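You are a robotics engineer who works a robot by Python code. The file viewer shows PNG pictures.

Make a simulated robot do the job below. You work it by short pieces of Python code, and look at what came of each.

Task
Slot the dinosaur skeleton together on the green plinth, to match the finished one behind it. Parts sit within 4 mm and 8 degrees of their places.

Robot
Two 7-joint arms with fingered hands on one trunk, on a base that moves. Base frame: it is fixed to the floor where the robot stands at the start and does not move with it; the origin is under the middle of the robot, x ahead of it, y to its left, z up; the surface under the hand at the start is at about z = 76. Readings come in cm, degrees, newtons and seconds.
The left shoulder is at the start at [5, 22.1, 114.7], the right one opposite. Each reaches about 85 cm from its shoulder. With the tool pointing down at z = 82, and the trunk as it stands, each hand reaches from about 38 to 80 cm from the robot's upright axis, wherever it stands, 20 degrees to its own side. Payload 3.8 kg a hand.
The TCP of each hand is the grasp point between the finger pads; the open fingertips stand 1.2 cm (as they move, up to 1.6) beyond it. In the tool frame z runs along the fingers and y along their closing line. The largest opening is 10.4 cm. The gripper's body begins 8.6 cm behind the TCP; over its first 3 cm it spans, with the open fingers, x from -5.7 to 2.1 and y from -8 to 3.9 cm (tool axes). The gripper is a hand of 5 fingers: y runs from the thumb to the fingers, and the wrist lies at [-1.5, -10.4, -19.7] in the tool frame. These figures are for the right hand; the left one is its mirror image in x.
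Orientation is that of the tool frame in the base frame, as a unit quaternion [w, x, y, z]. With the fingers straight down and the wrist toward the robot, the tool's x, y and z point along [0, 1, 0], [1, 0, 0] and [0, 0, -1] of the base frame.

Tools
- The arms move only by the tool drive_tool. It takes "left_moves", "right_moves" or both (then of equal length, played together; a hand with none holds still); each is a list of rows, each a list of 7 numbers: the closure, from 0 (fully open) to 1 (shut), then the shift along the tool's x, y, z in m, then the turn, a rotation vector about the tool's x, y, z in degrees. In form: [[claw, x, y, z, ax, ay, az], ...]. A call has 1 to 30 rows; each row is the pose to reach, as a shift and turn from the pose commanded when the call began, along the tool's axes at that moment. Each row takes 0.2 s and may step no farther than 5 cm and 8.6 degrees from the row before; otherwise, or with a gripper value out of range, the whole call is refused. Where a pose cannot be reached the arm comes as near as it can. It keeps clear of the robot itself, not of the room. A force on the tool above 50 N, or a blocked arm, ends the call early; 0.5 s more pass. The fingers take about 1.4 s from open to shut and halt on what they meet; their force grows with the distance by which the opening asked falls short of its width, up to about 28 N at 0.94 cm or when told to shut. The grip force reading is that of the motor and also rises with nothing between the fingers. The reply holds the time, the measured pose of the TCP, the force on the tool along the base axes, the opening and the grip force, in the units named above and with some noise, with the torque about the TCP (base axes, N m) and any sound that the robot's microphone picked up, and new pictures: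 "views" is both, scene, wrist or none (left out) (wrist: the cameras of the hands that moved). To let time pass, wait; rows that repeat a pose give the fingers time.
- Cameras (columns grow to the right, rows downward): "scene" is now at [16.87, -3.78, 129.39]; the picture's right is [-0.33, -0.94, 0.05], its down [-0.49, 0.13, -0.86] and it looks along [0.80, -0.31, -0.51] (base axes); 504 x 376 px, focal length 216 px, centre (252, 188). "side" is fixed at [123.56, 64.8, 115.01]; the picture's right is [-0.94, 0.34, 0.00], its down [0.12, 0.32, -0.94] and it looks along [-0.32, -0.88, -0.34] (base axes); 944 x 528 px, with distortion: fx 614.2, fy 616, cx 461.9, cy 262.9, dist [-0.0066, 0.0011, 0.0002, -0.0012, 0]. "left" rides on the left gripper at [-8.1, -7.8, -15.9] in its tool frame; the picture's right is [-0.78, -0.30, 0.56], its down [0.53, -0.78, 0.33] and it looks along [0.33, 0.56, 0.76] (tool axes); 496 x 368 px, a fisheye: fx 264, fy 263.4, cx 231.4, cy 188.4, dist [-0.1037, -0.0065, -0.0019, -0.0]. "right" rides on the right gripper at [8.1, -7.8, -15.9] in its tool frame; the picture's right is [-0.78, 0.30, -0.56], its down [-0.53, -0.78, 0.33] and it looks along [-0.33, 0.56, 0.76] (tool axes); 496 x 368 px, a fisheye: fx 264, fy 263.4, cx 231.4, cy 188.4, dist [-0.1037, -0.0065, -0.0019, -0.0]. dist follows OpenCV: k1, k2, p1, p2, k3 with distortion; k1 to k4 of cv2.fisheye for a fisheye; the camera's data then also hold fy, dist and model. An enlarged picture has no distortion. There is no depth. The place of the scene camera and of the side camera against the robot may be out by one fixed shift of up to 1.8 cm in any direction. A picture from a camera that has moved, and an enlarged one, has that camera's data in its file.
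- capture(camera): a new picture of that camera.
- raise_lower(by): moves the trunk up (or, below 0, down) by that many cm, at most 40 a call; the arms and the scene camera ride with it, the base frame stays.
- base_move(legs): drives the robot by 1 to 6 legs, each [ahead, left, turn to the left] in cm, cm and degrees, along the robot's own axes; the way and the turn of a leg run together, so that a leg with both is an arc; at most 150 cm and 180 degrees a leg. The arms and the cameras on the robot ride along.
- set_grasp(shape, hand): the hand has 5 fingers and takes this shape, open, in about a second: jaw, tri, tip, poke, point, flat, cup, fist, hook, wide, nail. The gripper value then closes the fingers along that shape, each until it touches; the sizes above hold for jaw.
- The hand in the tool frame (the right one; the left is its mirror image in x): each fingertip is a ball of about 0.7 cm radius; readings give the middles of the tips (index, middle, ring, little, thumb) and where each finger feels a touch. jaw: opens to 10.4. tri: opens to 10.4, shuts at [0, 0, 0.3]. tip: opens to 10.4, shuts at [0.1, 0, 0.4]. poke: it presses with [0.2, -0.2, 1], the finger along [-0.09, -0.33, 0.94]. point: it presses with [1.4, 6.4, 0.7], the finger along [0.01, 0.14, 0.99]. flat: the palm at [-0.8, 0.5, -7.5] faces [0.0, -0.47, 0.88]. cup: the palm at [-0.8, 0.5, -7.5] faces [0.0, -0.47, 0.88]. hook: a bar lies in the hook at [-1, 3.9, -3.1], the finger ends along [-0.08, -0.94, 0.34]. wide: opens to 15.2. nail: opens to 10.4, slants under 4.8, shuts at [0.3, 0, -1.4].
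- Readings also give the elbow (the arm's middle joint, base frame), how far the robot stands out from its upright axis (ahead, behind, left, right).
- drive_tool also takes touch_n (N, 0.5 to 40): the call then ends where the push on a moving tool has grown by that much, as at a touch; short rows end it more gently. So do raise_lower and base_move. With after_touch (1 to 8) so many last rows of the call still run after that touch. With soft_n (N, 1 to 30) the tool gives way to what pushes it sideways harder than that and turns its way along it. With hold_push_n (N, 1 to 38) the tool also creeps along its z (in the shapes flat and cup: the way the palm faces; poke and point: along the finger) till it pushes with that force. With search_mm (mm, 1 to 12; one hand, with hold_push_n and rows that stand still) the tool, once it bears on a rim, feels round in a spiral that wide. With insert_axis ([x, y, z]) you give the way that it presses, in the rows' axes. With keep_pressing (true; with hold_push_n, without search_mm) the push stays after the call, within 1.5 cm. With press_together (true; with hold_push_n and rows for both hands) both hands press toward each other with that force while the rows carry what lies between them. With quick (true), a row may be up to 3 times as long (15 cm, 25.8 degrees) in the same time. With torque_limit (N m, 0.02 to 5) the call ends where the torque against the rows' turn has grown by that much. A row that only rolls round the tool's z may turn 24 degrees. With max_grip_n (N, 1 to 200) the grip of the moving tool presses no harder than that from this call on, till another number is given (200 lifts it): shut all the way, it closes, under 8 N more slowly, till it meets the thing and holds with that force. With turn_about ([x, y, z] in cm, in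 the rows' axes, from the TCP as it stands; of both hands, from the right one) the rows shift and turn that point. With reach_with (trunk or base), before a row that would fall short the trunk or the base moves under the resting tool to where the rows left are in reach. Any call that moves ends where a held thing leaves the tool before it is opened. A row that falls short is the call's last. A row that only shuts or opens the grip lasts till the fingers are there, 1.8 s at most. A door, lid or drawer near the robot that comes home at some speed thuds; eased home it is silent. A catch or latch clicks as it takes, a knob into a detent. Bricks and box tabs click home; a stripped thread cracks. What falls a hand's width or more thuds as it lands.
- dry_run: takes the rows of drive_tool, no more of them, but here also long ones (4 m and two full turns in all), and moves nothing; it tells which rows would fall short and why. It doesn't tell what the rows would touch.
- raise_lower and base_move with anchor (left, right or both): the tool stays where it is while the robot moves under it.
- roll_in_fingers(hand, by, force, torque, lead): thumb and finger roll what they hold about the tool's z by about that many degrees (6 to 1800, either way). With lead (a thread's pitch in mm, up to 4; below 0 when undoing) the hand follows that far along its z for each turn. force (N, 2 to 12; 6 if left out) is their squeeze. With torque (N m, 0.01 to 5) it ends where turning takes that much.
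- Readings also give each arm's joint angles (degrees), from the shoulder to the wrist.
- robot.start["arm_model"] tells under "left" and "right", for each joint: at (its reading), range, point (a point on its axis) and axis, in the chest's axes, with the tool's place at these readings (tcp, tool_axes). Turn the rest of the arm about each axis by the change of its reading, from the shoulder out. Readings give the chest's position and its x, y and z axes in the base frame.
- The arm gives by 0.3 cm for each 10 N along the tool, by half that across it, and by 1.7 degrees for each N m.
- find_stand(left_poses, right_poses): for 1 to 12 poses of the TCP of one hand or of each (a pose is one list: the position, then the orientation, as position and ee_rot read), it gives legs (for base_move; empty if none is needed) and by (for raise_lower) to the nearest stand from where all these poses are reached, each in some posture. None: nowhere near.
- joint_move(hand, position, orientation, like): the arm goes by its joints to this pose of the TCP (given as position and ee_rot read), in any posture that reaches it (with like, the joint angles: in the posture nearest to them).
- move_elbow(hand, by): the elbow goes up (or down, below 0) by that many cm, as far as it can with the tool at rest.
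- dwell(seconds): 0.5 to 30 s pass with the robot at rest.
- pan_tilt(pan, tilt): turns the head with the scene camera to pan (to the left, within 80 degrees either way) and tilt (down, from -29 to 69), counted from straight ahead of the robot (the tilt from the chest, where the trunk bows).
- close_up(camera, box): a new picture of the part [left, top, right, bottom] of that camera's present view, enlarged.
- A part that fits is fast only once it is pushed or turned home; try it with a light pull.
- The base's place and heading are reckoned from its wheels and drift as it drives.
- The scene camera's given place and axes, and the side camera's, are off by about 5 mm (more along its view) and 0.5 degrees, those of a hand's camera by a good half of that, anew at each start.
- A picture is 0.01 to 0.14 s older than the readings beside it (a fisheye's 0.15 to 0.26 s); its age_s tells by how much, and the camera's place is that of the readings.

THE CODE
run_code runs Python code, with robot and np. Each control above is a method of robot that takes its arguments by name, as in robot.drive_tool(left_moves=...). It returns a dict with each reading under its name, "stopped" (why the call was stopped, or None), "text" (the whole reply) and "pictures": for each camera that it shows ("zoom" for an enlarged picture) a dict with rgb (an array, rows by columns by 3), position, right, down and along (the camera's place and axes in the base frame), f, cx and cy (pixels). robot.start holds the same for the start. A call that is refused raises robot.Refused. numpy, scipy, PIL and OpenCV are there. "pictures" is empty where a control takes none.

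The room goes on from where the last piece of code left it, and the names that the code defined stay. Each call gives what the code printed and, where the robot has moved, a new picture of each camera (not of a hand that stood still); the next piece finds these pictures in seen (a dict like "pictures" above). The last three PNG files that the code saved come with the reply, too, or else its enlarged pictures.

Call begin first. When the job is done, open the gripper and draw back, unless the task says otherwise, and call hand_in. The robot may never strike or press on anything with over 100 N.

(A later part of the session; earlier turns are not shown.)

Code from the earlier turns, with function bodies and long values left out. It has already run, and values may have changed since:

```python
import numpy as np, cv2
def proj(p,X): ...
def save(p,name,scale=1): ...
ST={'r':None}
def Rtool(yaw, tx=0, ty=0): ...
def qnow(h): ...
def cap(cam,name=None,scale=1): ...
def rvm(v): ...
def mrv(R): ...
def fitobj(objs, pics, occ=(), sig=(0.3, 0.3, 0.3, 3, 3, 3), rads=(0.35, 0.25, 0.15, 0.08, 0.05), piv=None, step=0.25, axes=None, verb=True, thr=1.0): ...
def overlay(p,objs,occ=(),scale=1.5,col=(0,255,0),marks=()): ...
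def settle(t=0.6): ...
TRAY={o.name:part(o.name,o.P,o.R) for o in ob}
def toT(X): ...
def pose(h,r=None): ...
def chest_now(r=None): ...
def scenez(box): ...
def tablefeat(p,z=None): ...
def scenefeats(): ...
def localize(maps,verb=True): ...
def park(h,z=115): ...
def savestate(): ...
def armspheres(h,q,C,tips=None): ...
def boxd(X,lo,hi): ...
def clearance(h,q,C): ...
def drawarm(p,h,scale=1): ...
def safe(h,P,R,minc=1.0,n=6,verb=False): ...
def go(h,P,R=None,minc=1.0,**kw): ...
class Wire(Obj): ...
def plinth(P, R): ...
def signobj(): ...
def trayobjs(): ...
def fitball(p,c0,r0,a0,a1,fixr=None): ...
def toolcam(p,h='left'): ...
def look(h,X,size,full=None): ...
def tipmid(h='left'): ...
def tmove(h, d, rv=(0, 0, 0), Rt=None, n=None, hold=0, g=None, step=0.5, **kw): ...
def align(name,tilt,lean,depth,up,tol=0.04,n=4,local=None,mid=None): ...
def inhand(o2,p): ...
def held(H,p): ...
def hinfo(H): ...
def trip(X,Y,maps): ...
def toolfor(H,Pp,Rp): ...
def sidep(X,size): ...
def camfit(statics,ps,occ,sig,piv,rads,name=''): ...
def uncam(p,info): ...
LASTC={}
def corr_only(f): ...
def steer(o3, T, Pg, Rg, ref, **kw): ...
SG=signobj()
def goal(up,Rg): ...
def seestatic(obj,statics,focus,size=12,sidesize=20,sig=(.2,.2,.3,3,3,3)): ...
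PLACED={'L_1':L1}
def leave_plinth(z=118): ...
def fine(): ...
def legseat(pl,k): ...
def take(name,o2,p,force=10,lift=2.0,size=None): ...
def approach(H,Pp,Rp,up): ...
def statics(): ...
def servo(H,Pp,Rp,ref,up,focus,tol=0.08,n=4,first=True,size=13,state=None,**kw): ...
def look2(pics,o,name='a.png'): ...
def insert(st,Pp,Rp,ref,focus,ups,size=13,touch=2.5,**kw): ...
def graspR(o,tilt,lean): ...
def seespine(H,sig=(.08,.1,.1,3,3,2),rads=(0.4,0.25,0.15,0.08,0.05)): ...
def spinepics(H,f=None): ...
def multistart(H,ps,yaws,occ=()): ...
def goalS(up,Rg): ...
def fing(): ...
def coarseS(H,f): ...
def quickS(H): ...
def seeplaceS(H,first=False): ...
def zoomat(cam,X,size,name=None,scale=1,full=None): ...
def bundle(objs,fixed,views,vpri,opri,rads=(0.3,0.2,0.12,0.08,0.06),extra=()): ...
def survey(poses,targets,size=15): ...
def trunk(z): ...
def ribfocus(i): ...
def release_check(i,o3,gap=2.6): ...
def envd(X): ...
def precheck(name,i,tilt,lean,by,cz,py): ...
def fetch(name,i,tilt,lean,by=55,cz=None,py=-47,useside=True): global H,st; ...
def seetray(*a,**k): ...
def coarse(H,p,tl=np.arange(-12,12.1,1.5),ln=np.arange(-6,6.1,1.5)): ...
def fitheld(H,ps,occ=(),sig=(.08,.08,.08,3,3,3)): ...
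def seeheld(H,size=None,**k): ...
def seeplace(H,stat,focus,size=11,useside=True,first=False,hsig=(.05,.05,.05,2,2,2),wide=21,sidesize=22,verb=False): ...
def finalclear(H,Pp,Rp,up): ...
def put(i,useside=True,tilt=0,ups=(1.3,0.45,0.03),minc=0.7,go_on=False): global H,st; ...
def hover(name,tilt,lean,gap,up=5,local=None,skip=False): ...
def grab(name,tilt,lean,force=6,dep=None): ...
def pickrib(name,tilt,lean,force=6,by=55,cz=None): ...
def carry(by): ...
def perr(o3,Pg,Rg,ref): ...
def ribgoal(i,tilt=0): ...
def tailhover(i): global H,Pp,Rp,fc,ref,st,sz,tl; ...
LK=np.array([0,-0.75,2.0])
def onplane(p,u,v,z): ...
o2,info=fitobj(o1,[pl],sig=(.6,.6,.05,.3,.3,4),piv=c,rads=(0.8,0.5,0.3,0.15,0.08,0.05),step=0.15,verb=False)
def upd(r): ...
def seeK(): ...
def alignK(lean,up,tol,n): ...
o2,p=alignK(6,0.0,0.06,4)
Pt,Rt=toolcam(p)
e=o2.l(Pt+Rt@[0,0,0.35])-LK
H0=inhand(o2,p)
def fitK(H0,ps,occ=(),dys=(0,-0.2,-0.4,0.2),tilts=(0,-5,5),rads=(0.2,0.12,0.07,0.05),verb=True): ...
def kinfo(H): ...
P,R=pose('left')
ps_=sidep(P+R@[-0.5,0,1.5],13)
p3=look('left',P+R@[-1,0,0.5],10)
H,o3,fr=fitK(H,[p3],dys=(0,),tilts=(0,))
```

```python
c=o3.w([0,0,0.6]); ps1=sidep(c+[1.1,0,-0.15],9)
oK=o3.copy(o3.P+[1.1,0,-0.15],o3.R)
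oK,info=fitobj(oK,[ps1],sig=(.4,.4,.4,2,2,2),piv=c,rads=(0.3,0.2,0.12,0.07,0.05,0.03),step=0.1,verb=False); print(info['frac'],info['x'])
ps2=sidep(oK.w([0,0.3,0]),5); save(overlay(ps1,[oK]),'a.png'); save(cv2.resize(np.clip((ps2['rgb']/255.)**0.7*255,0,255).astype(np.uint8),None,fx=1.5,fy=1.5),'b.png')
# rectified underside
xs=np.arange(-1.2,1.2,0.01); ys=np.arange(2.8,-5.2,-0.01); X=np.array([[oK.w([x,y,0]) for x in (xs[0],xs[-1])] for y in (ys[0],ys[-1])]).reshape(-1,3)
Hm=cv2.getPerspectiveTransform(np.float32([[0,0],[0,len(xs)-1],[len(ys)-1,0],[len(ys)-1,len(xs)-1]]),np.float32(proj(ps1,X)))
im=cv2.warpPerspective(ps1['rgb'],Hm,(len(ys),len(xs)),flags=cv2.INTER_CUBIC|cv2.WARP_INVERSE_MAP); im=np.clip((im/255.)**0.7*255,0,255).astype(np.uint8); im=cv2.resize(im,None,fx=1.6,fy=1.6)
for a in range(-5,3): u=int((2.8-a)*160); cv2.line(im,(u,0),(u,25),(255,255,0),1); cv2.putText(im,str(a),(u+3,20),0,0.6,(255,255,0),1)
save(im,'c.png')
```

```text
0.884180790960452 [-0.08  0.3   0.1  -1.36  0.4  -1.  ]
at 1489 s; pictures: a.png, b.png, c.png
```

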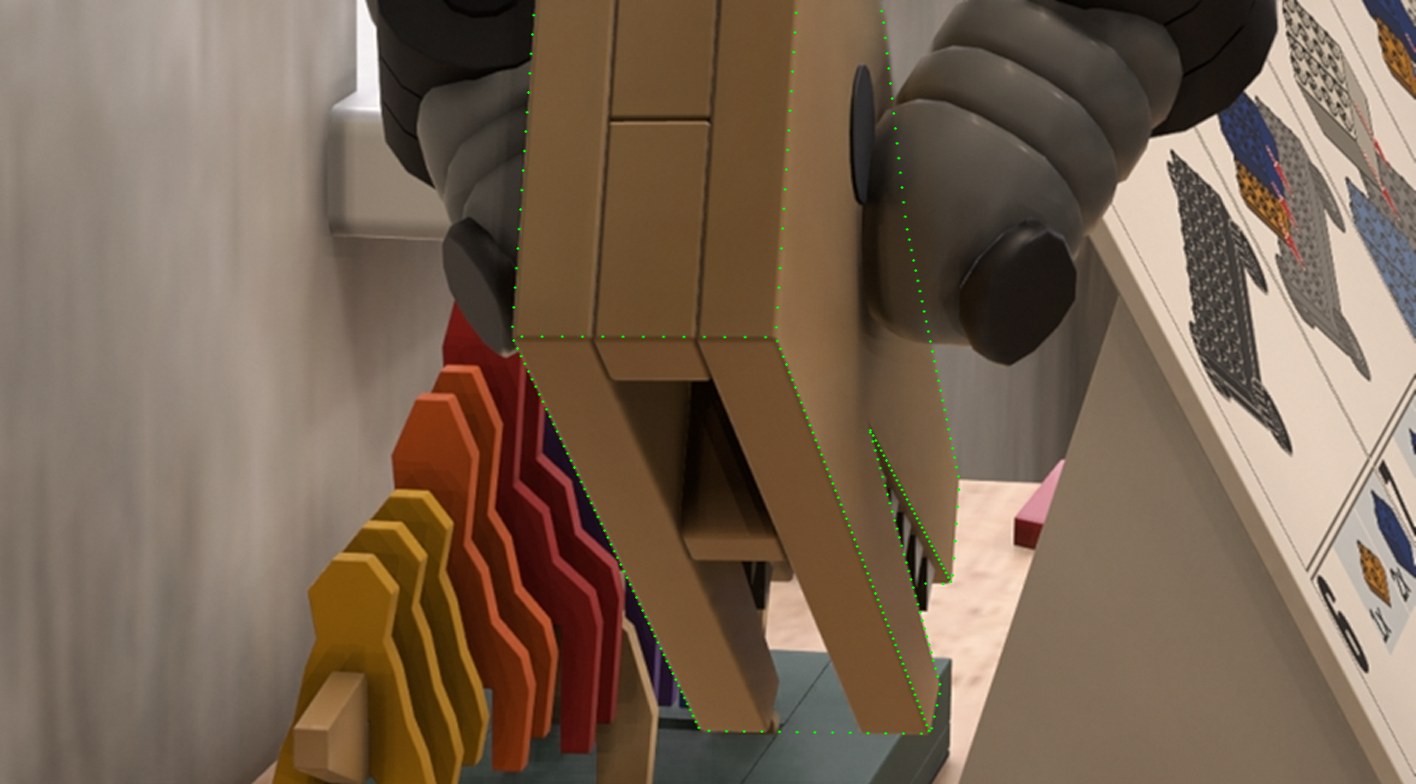

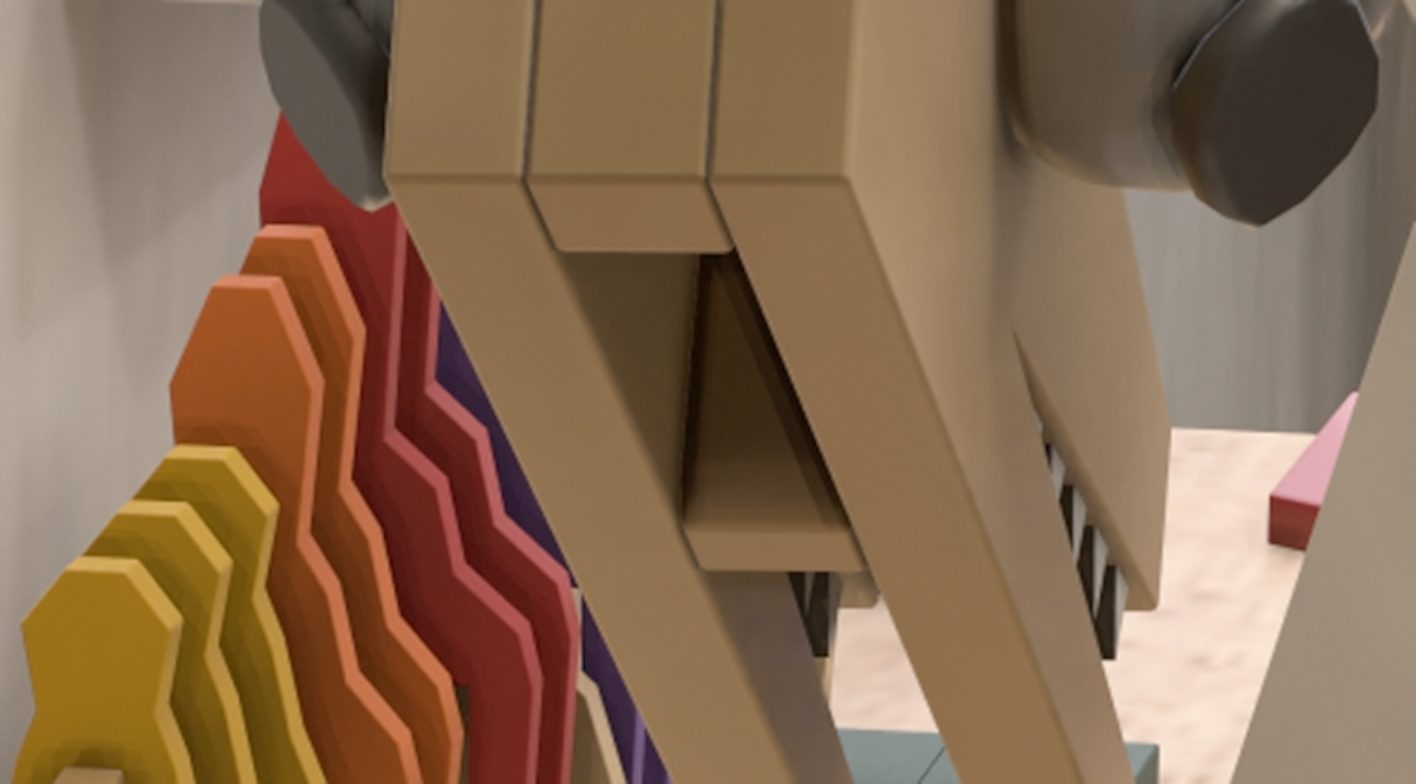

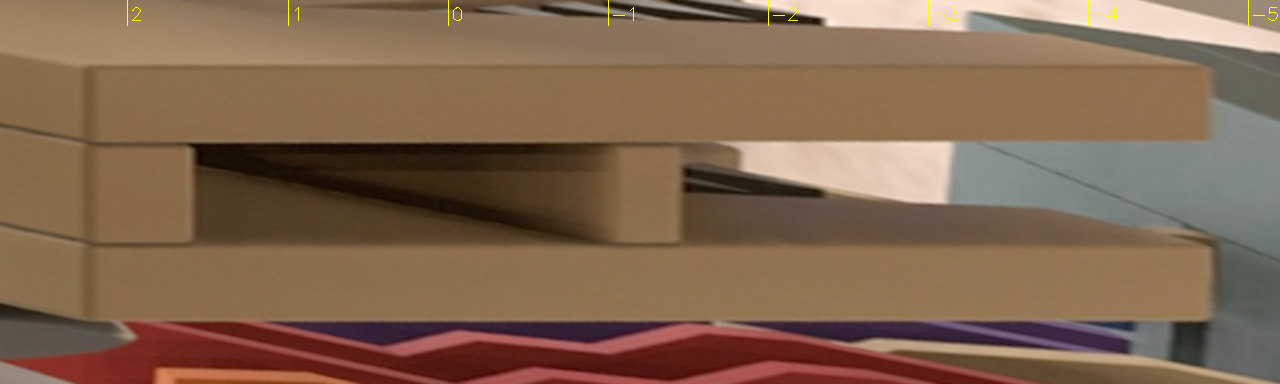

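```python
go('left',[74,76,110],Rtool(-20,2,10),step=2,astep=4); go('left',[70,78,114],Rtool(-32,2,4)); park('left',116.5); print(qnow('left').round())
trip(28,-47,['pl27','pl51']); savestate()
P,R=pose('left'); p3=look('left',P+R@[-1,0,0.5],10); H,o3,fr=fitK(H,[p3],dys=(0,),tilts=(0,))
S=PLACED['S']; PK=S.w([0,-1.29,5.82]); RK=S.R
approach(H,PK,RK,5.5); print(qnow('left').round(),clearance('left',qnow('left'),chest_now()))
fcK=S.w([0,-1.5,7.5]); f=cap('left'); save(look('left',fcK,16,f)['rgb'],'a.png'); save(sidep(fcK+[0,0,1.5],22)['rgb'],'b.png')
```

```text
[ 58. 103. -22. 120. 119. -75.  -8.]
loc n 2227 / 3837 yaw -0.05 d [-0.03 -0.95] at [ 82. -45.] scale 0.9987 base [ 28.45 -45.27  -0.34] 
0.80 tilt -2.3 lean 4.5 yaw 0.2 mid [ 0.3  -0.77  2.02]
[ 82.  24. -68.  73.  43. -76.  44.] (6.7, 'wall', 'palm')
at 1507 s; pictures: scene, right, left, side, a.png, b.png
```

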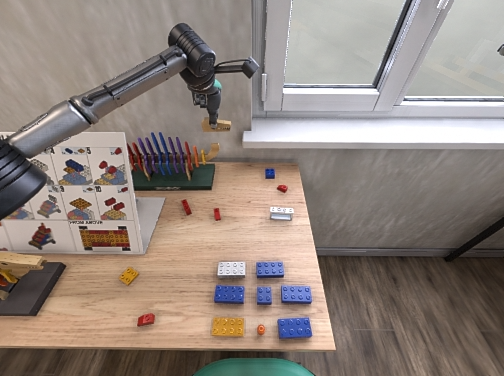

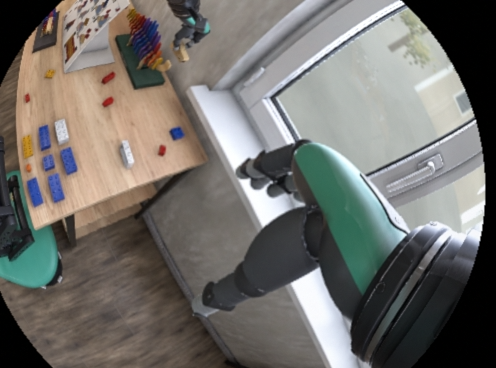

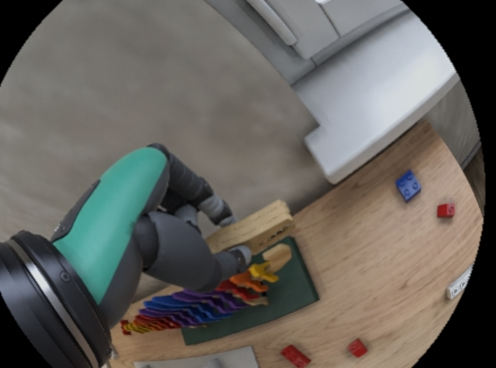

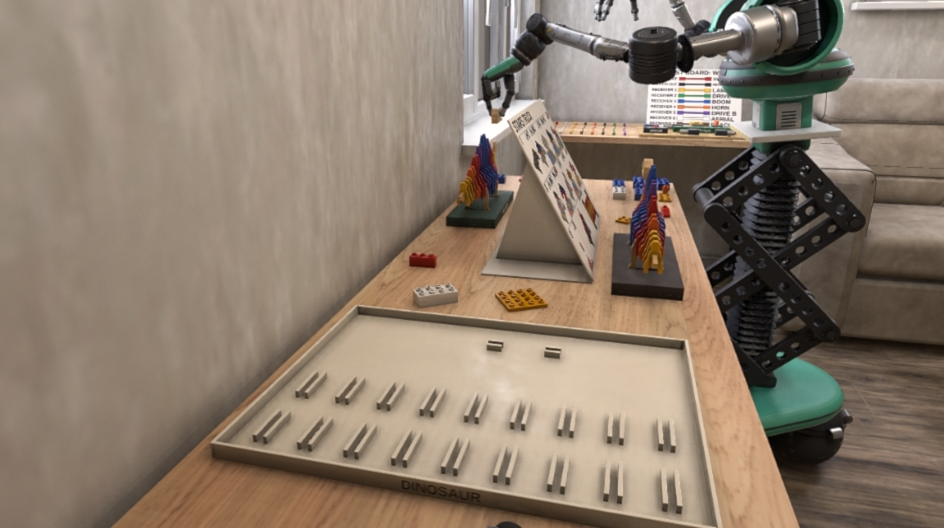

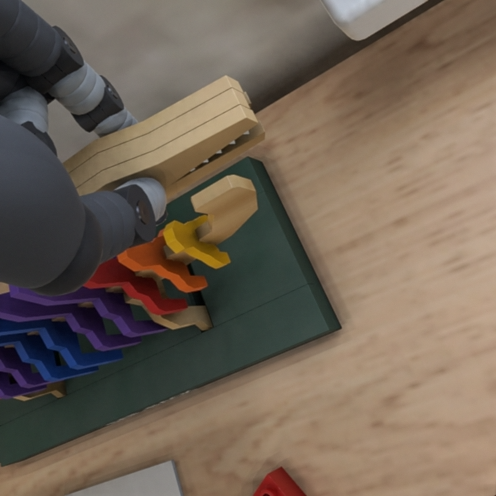

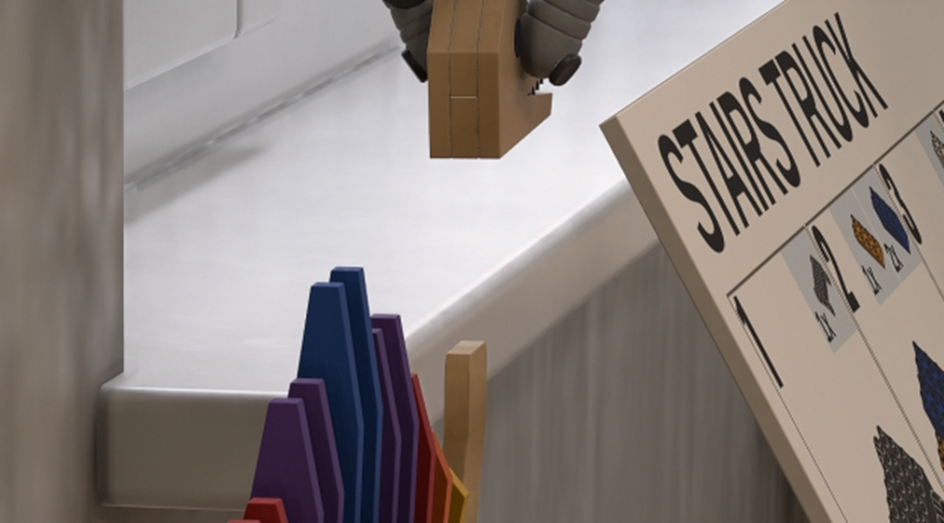

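```python
TAB=np.array([0,-1.01,7.14]); POC=np.array([0,0.285,0]); NK={'o':PLACED['S']}
def seeK2(first=False,neck=True,sz=12):
    global H
    P,R=pose('left'); f=cap('left'); c=0.5*(P+fcK)+[0,-0.8,-0.8]
    ps=[look('left',c,sz+2*first,f),look('left',np.array([95.5,-30,83]),20,f)]
    if not first: ps=[uncam(p,LASTC['info']) for p in ps]
    near=[o for o in statics() if o.name in('S','G') or o.P[1]<-20]
    H1,oo,f0=fitK(H,ps[:1],dys=(0,),tilts=(0,),rads=(0.15,0.1,0.06,0.05),verb=False)
    ps,info=camfit(near,ps,[SG,oo],(.4,.4,.3,.15,.15,.3) if first else (.15,.15,.15,.1,.1,.15),fcK,(0.7,0.5,0.35,0.22,0.12,0.07,0.05) if first else (0.25,0.12,0.07,0.05))
    Pt,Rt=toolcam(ps[0]); P0,R0=toolcam(f); LASTC['info']=dict(G=R0@Rt.T,piv=Pt,d=P0-Pt)
    oo=held(H1,ps[0]); s=sidep(np.array([95.4,-33.5,0.5*(P[2]+90.3)]),20 if first else 13); s['balls']=ps[0]['balls']
    ribs=[o for o in statics() if o.name not in('S',)]
    o3,i3=fitobj(oo,[ps[0],s],occ=statics()+[SG],sig=(.08,.08,.08,2,2,2),piv=Pt+Rt@[0,0,0.35],axes=oo.R,rads=(0.2,0.12,0.07,0.05),step=0.1,verb=False)
    H=inhand(o3,ps[0]); N=NK['o']; fn=0
    if neck:
        N,iN=fitobj(N,[s],occ=ribs+[SG,o3],sig=(.15,.005,.04,.02,1.5,.05),piv=N.w(TAB),rads=(0.15,0.1,0.06,0.05),step=0.08,verb=False); NK['o']=N; fn=iN['frac']
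    e=N.l(o3.w(POC))-TAB; a=mrv(N.R.T@o3.R)
    print('  pocket-tab',e.round(3),'ang',a.round(1),'| tab',N.w(TAB).round(3),mrv(N.R).round(1),'| fits cam %.2f skull %.2f neck %.2f'%(info['frac'],i3['frac'],fn),'|',kinfo(H))
    return o3,N,[ps[0],s],(Pt,Rt)
def showK(k):
    o3,N,pics,T=k; save(overlay(pics[0],[o3,N]),'a.png'); save(overlay(pics[1],[o3,N]),'b.png'); save(cv2.resize(pics[1]['rgb'],None,fx=1.5,fy=1.5,interpolation=cv2.INTER_CUBIC),'c.png')
print(PLACED['S'].w(TAB)); k=seeK2(first=True); showK(k)
```

```text
[ 95.53 -34.18  91.09]
  pocket-tab [-0.34  0.34  4.62] ang [-2.   0.7 -0.4] | tab [ 95.55 -34.18  91.06] [-0.2  0.1 -0.3] | fits cam 0.59 skull 0.62 neck 0.71 | tilt -2.3 lean 6.4 yaw 0.6 mid [ 0.26 -0.75  2.09]
at 1507 s; pictures: a.png, b.png, c.png
```

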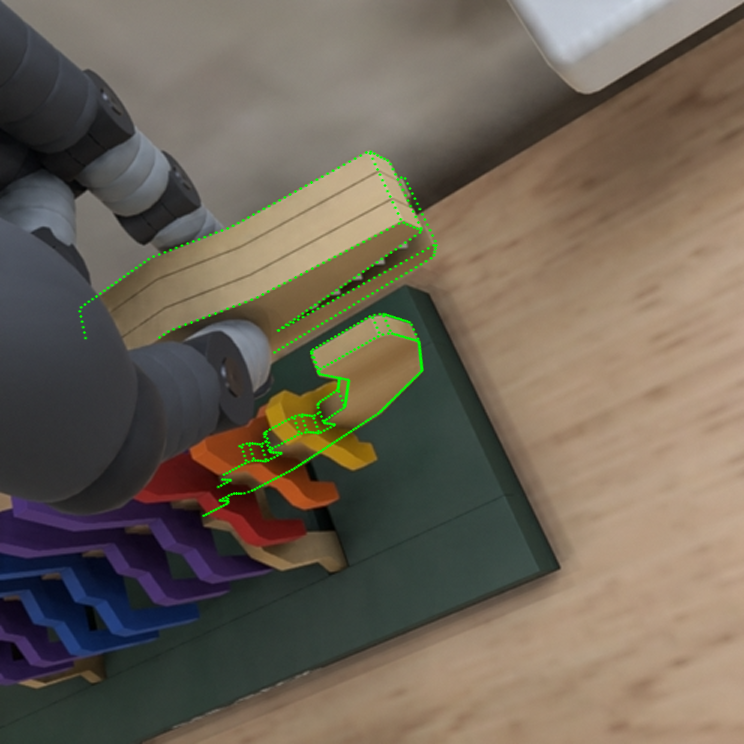

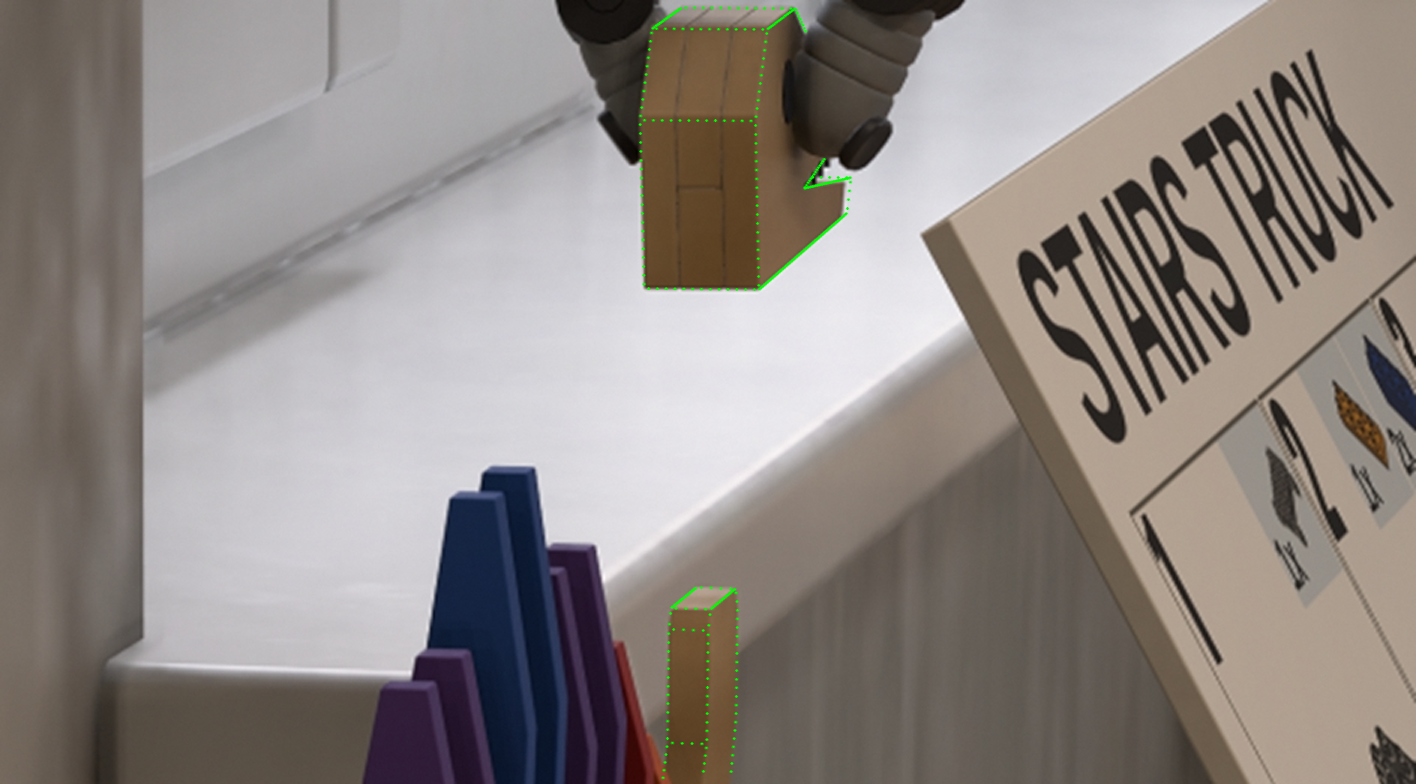

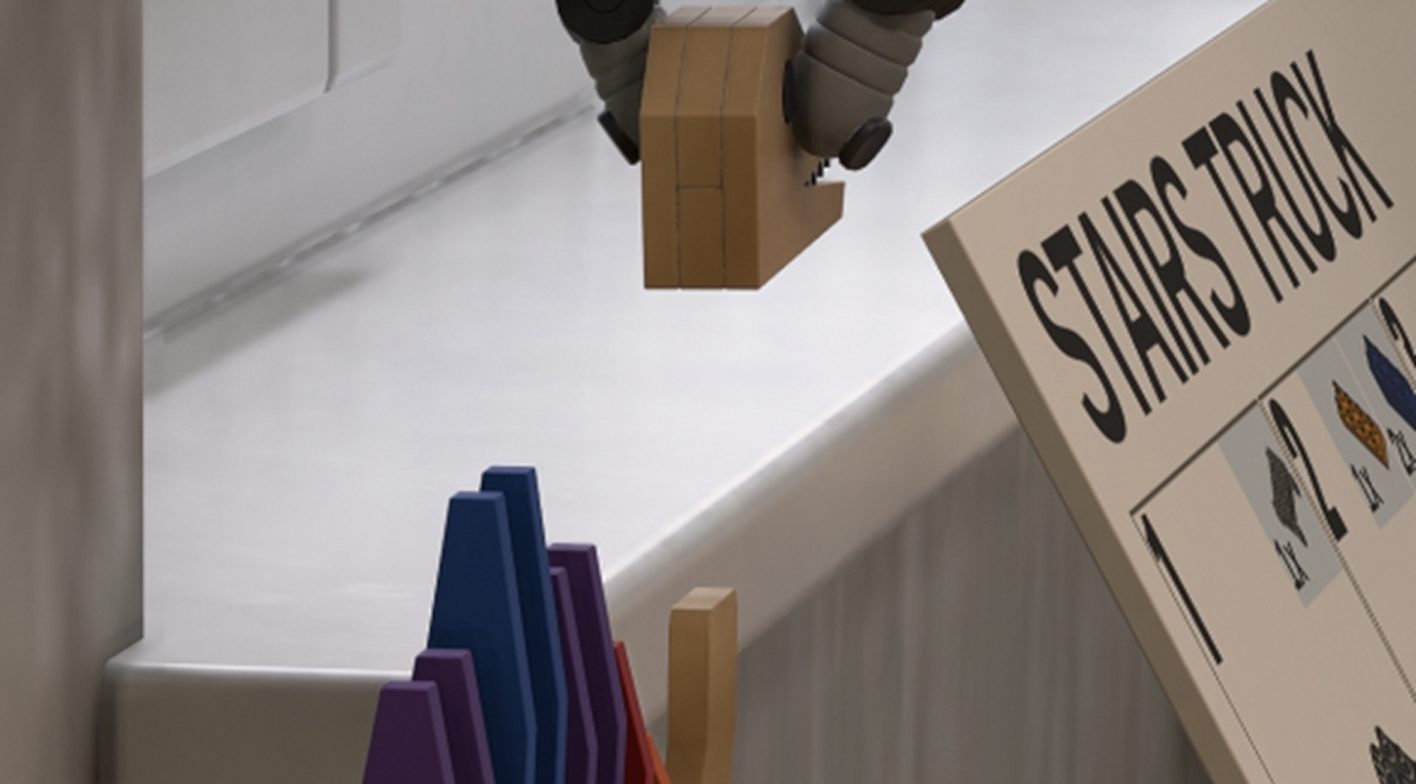

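```python
N=NK['o']; print(N.t,o3.t)
a=sidep(N.w(TAB)+[0,0,-0.5],5)['rgb']; b=look('left',N.w(TAB)+[0,0,-0.3],4.5)['rgb']
save(a,'a.png'); save(cv2.resize(b,None,fx=1.6,fy=1.6,interpolation=cv2.INTER_CUBIC),'b.png')
```

```text
0.56 1.6
at 1507 s; pictures: a.png, b.png
```

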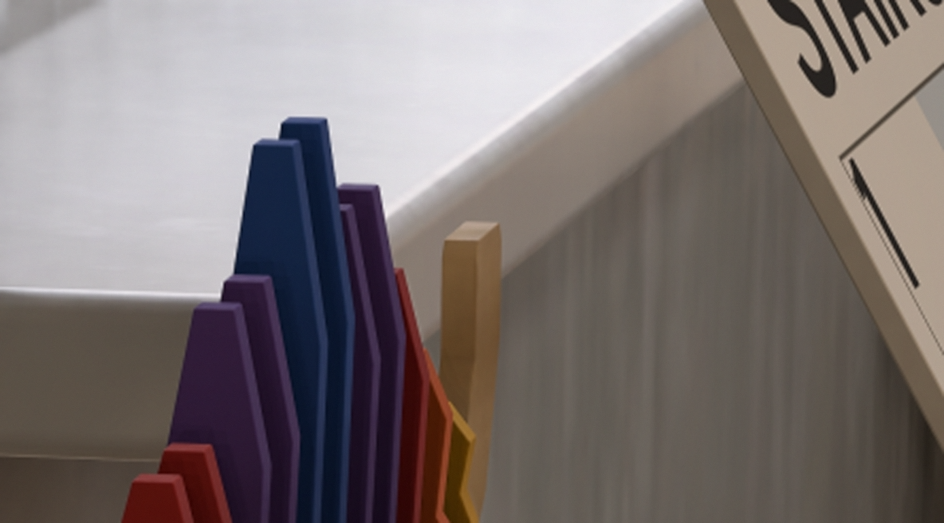

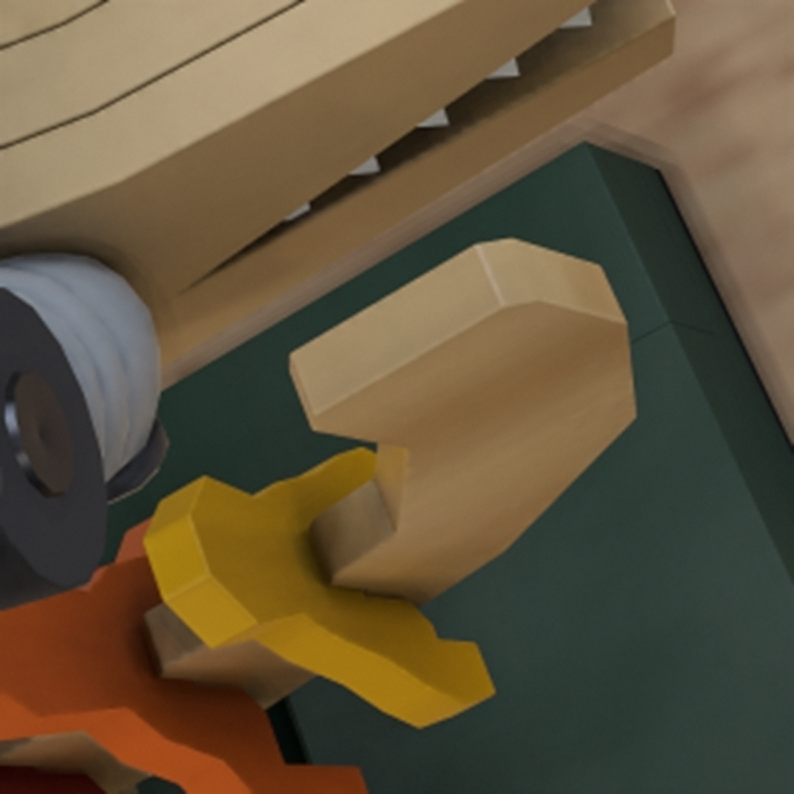

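```python
def seeK2(first=False,neck=True,sz=12):
    global H
    P,R=pose('left'); f=cap('left'); c=0.5*(P+fcK)+[0,-0.8,-0.8]
    ps=[look('left',c,sz+2*first,f),look('left',np.array([95.5,-30,83]),20,f)]
    if not first: ps=[uncam(p,LASTC['info']) for p in ps]
    near=[o for o in statics() if o.name in('S','G') or o.P[1]<-20]
    H1,oo,f0=fitK(H,ps[:1],dys=(0,),tilts=(0,),rads=(0.15,0.1,0.06,0.05),verb=False)
    ps,info=camfit(near,ps,[SG,oo],(.4,.4,.3,.15,.15,.3) if first else (.15,.15,.15,.1,.1,.15),fcK,(0.7,0.5,0.35,0.22,0.12,0.07,0.05) if first else (0.25,0.12,0.07,0.05))
    Pt,Rt=toolcam(ps[0]); P0,R0=toolcam(f); LASTC['info']=dict(G=R0@Rt.T,piv=Pt,d=P0-Pt)
    oo=held(H1,ps[0]); s=sidep(np.array([95.4,-33.5,0.5*(P[2]+90.3)]),max(14,(P[2]-88)*2.2)); s['balls']=ps[0]['balls']
    ribs=[o for o in statics() if o.name not in('S',)]
    o3,i3=fitobj(oo,[ps[0],s],occ=statics()+[SG],sig=(.08,.08,.08,2,2,2),piv=Pt+Rt@[0,0,0.35],axes=oo.R,rads=(0.2,0.12,0.07,0.05),step=0.1,verb=False)
    H=inhand(o3,ps[0]); oj=o3
    o3,i4=fitobj(o3,[s],occ=statics()+[SG],sig=(.08,.004,.08,1.5,1.5,1.5),piv=o3.w(POC),rads=(0.12,0.08,0.05),step=0.06,verb=False)
    N=NK['o']; fn=0
    if neck:
        N,iN=fitobj(N,[s],occ=ribs+[SG,o3],sig=(.15,.005,.04 if neck is True else .003,.02,1.0,.05),piv=N.w(TAB),rads=(0.15,0.1,0.06,0.05),step=0.06,verb=False); NK['o']=N; fn=iN['frac']
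    e=N.l(o3.w(POC))-TAB; a=mrv(N.R.T@o3.R)
    print('  pocket-tab',e.round(3),'ang',a.round(1),'(joint',(N.l(oj.w(POC))-TAB).round(2),mrv(N.R.T@oj.R).round(1),') tab',N.w(TAB).round(2),mrv(N.R).round(1),'fits %.2f %.2f %.2f %.2f'%(info['frac'],i3['frac'],i4['frac'],fn),kinfo(H),'F',toT(ST['r'].get('left_mean force',[0,0,0])).round(1))
    return o3,N,[ps[0],s],(Pt,Rt)
def moveK(k,dx,dz,roll,touch=1.5,step=0.15,N=None,**kw):
    o3,N0,pics,T=k; N=N or N0; Rg=N.R@rvm([0,roll,0]); Pg=N.w(TAB+[dx,0,dz])-Rg@POC
    r=steer(o3,T,Pg,Rg,POC,touch_n=touch,step=step,**kw); settle(0.6); return r
for dz,roll in ((2.0,8),(0.7,12),(0.6,12)):
    moveK(k,0.15,dz,roll,touch=2.5,step=0.4); k=seeK2()
print(clearance('left',qnow('left'),chest_now()),qnow('left').round()); showK(k)
```

```text
pocket-tab [ 0.18 -0.03  2.1 ] ang [0.3 8.3 0.1] (joint [ 0.16 -0.03  2.12] [ 0.   8.  -0.5] ) tab [ 95.55 -34.18  91.03] [-0.2  0.1 -0.3] fits 0.64 0.63 0.68 0.59 tilt -2.5 lean 6.1 yaw 0.8 mid [ 0.26 -0.77  2.06] F [-0.2  0.1 -0.2]
  pocket-tab [0.06 0.06 0.71] ang [ 0.3 12.1  0.1] (joint [0.05 0.06 0.73] [-0.1 11.7 -0.6] ) tab [ 95.55 -34.18  91.04] [-0.2  0.1 -0.3] fits 0.66 0.62 0.68 0.61 tilt -2.5 lean 6.2 yaw 1.0 mid [ 0.25 -0.76  2.05] F [-0.1 -0.  -0.2]
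  pocket-tab [ 0.2  -0.07  0.62] ang [-0.2 12.1  0.1] (joint [ 0.19 -0.07  0.64] [-0.7 11.7 -0.6] ) tab [ 95.55 -34.18  91.05] [-0.2  0.1 -0.3] fits 0.67 0.59 0.67 0.62 tilt -2.6 lean 6.3 yaw 1.0 mid [ 0.25 -0.76  2.07] F [-0.1  0.1 -0.5]
(4.0, 'wall', 'palm') [ 84.  12. -68.  51.  48. -77.  34.]
at 1513 s; pictures: scene, left, side, a.png, b.png, c.png
```

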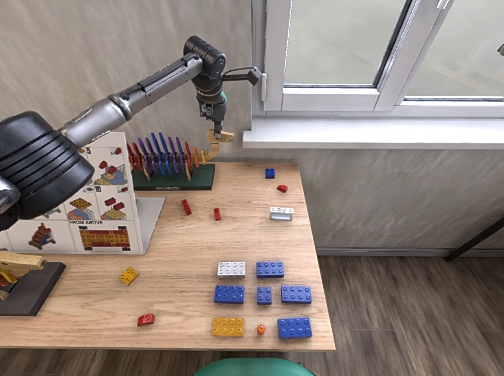

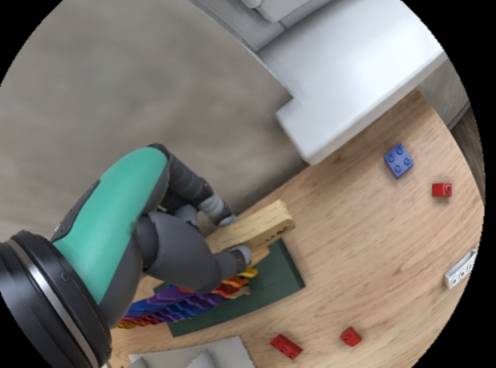

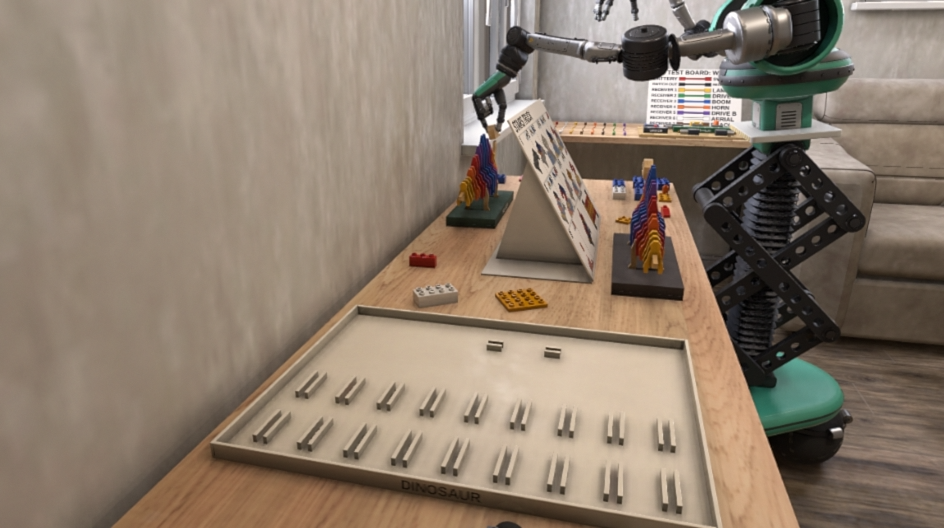

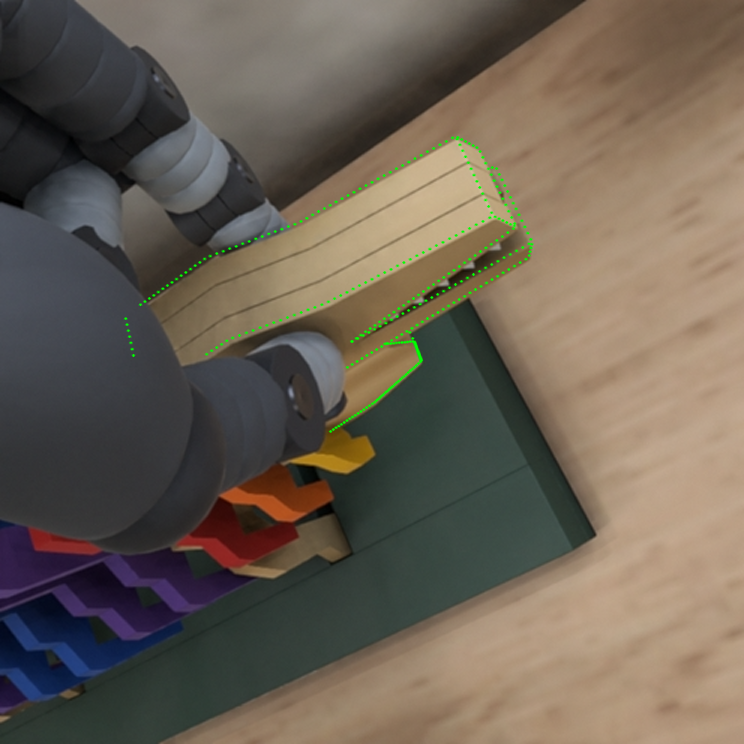

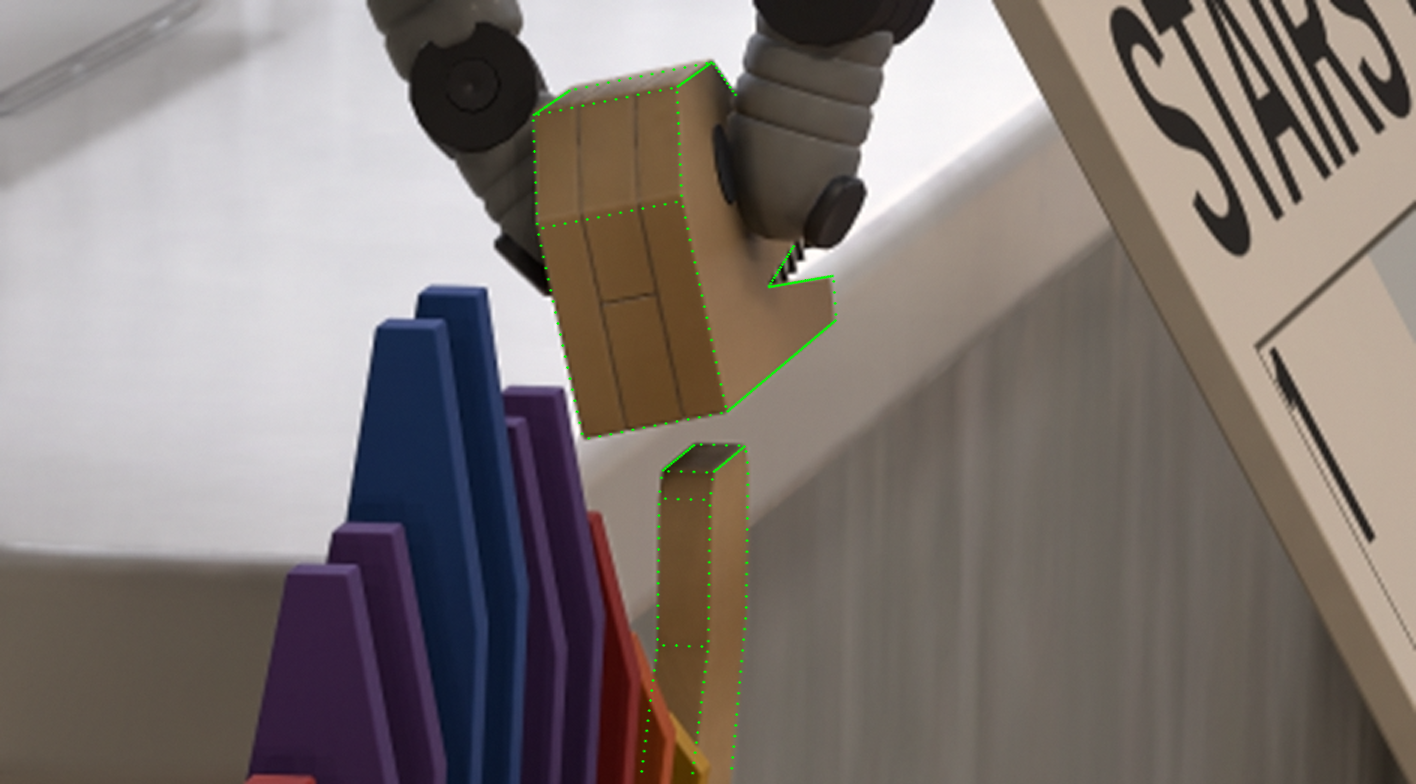

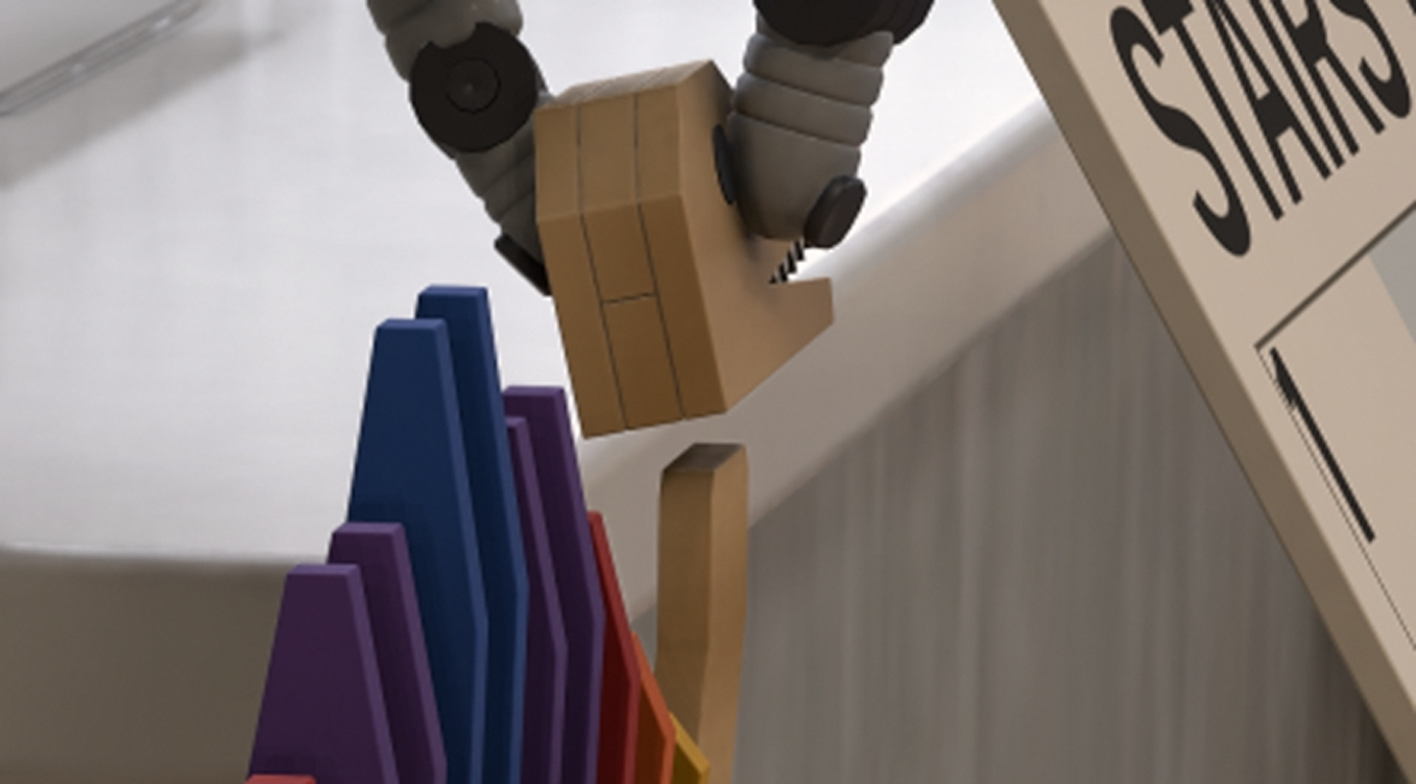

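```python
N00=NK['o']
moveK(k,0.19,0.2,12,N=N00); k=seeK2(neck='x')
moveK(k,0.19,-0.02,12,N=N00,touch=1.2,step=0.1); k=seeK2(neck='x'); showK(k)
```

```text
pocket-tab [-0.07  0.1   0.71] ang [ 6.  11.3  3.4] (joint [-0.03  0.09  0.76] [ 6.9 11.5  2.3] ) tab [ 95.55 -34.18  91.05] [-0.2  0.1 -0.3] fits 0.71 0.36 0.21 0.58 tilt -2.7 lean -0.2 yaw -2.8 mid [ 0.36 -0.81  1.93] F [-0.1 -0.2  0.1]
STOP stopped in row 6 (left hand): the force on the tool changed by as much as was asked; the commanded pose now lies on the row's line, as far along as the tool got
  pocket-tab [ 0.26  0.13 -0.01] ang [ 1.1 15.6 -1.6] (joint [0.28 0.13 0.22] [ 3.5 12.3 -1.8] ) tab [ 95.5  -34.18  91.05] [-0.2 -0.  -0.3] fits 0.71 0.44 0.49 0.81 tilt -3.1 lean -1.3 yaw -0.8 mid [ 0.27 -0.8   2.09] F [0.2 0.6 0.4]
at 1516 s; pictures: scene, left, side, a.png, b.png, c.png
```

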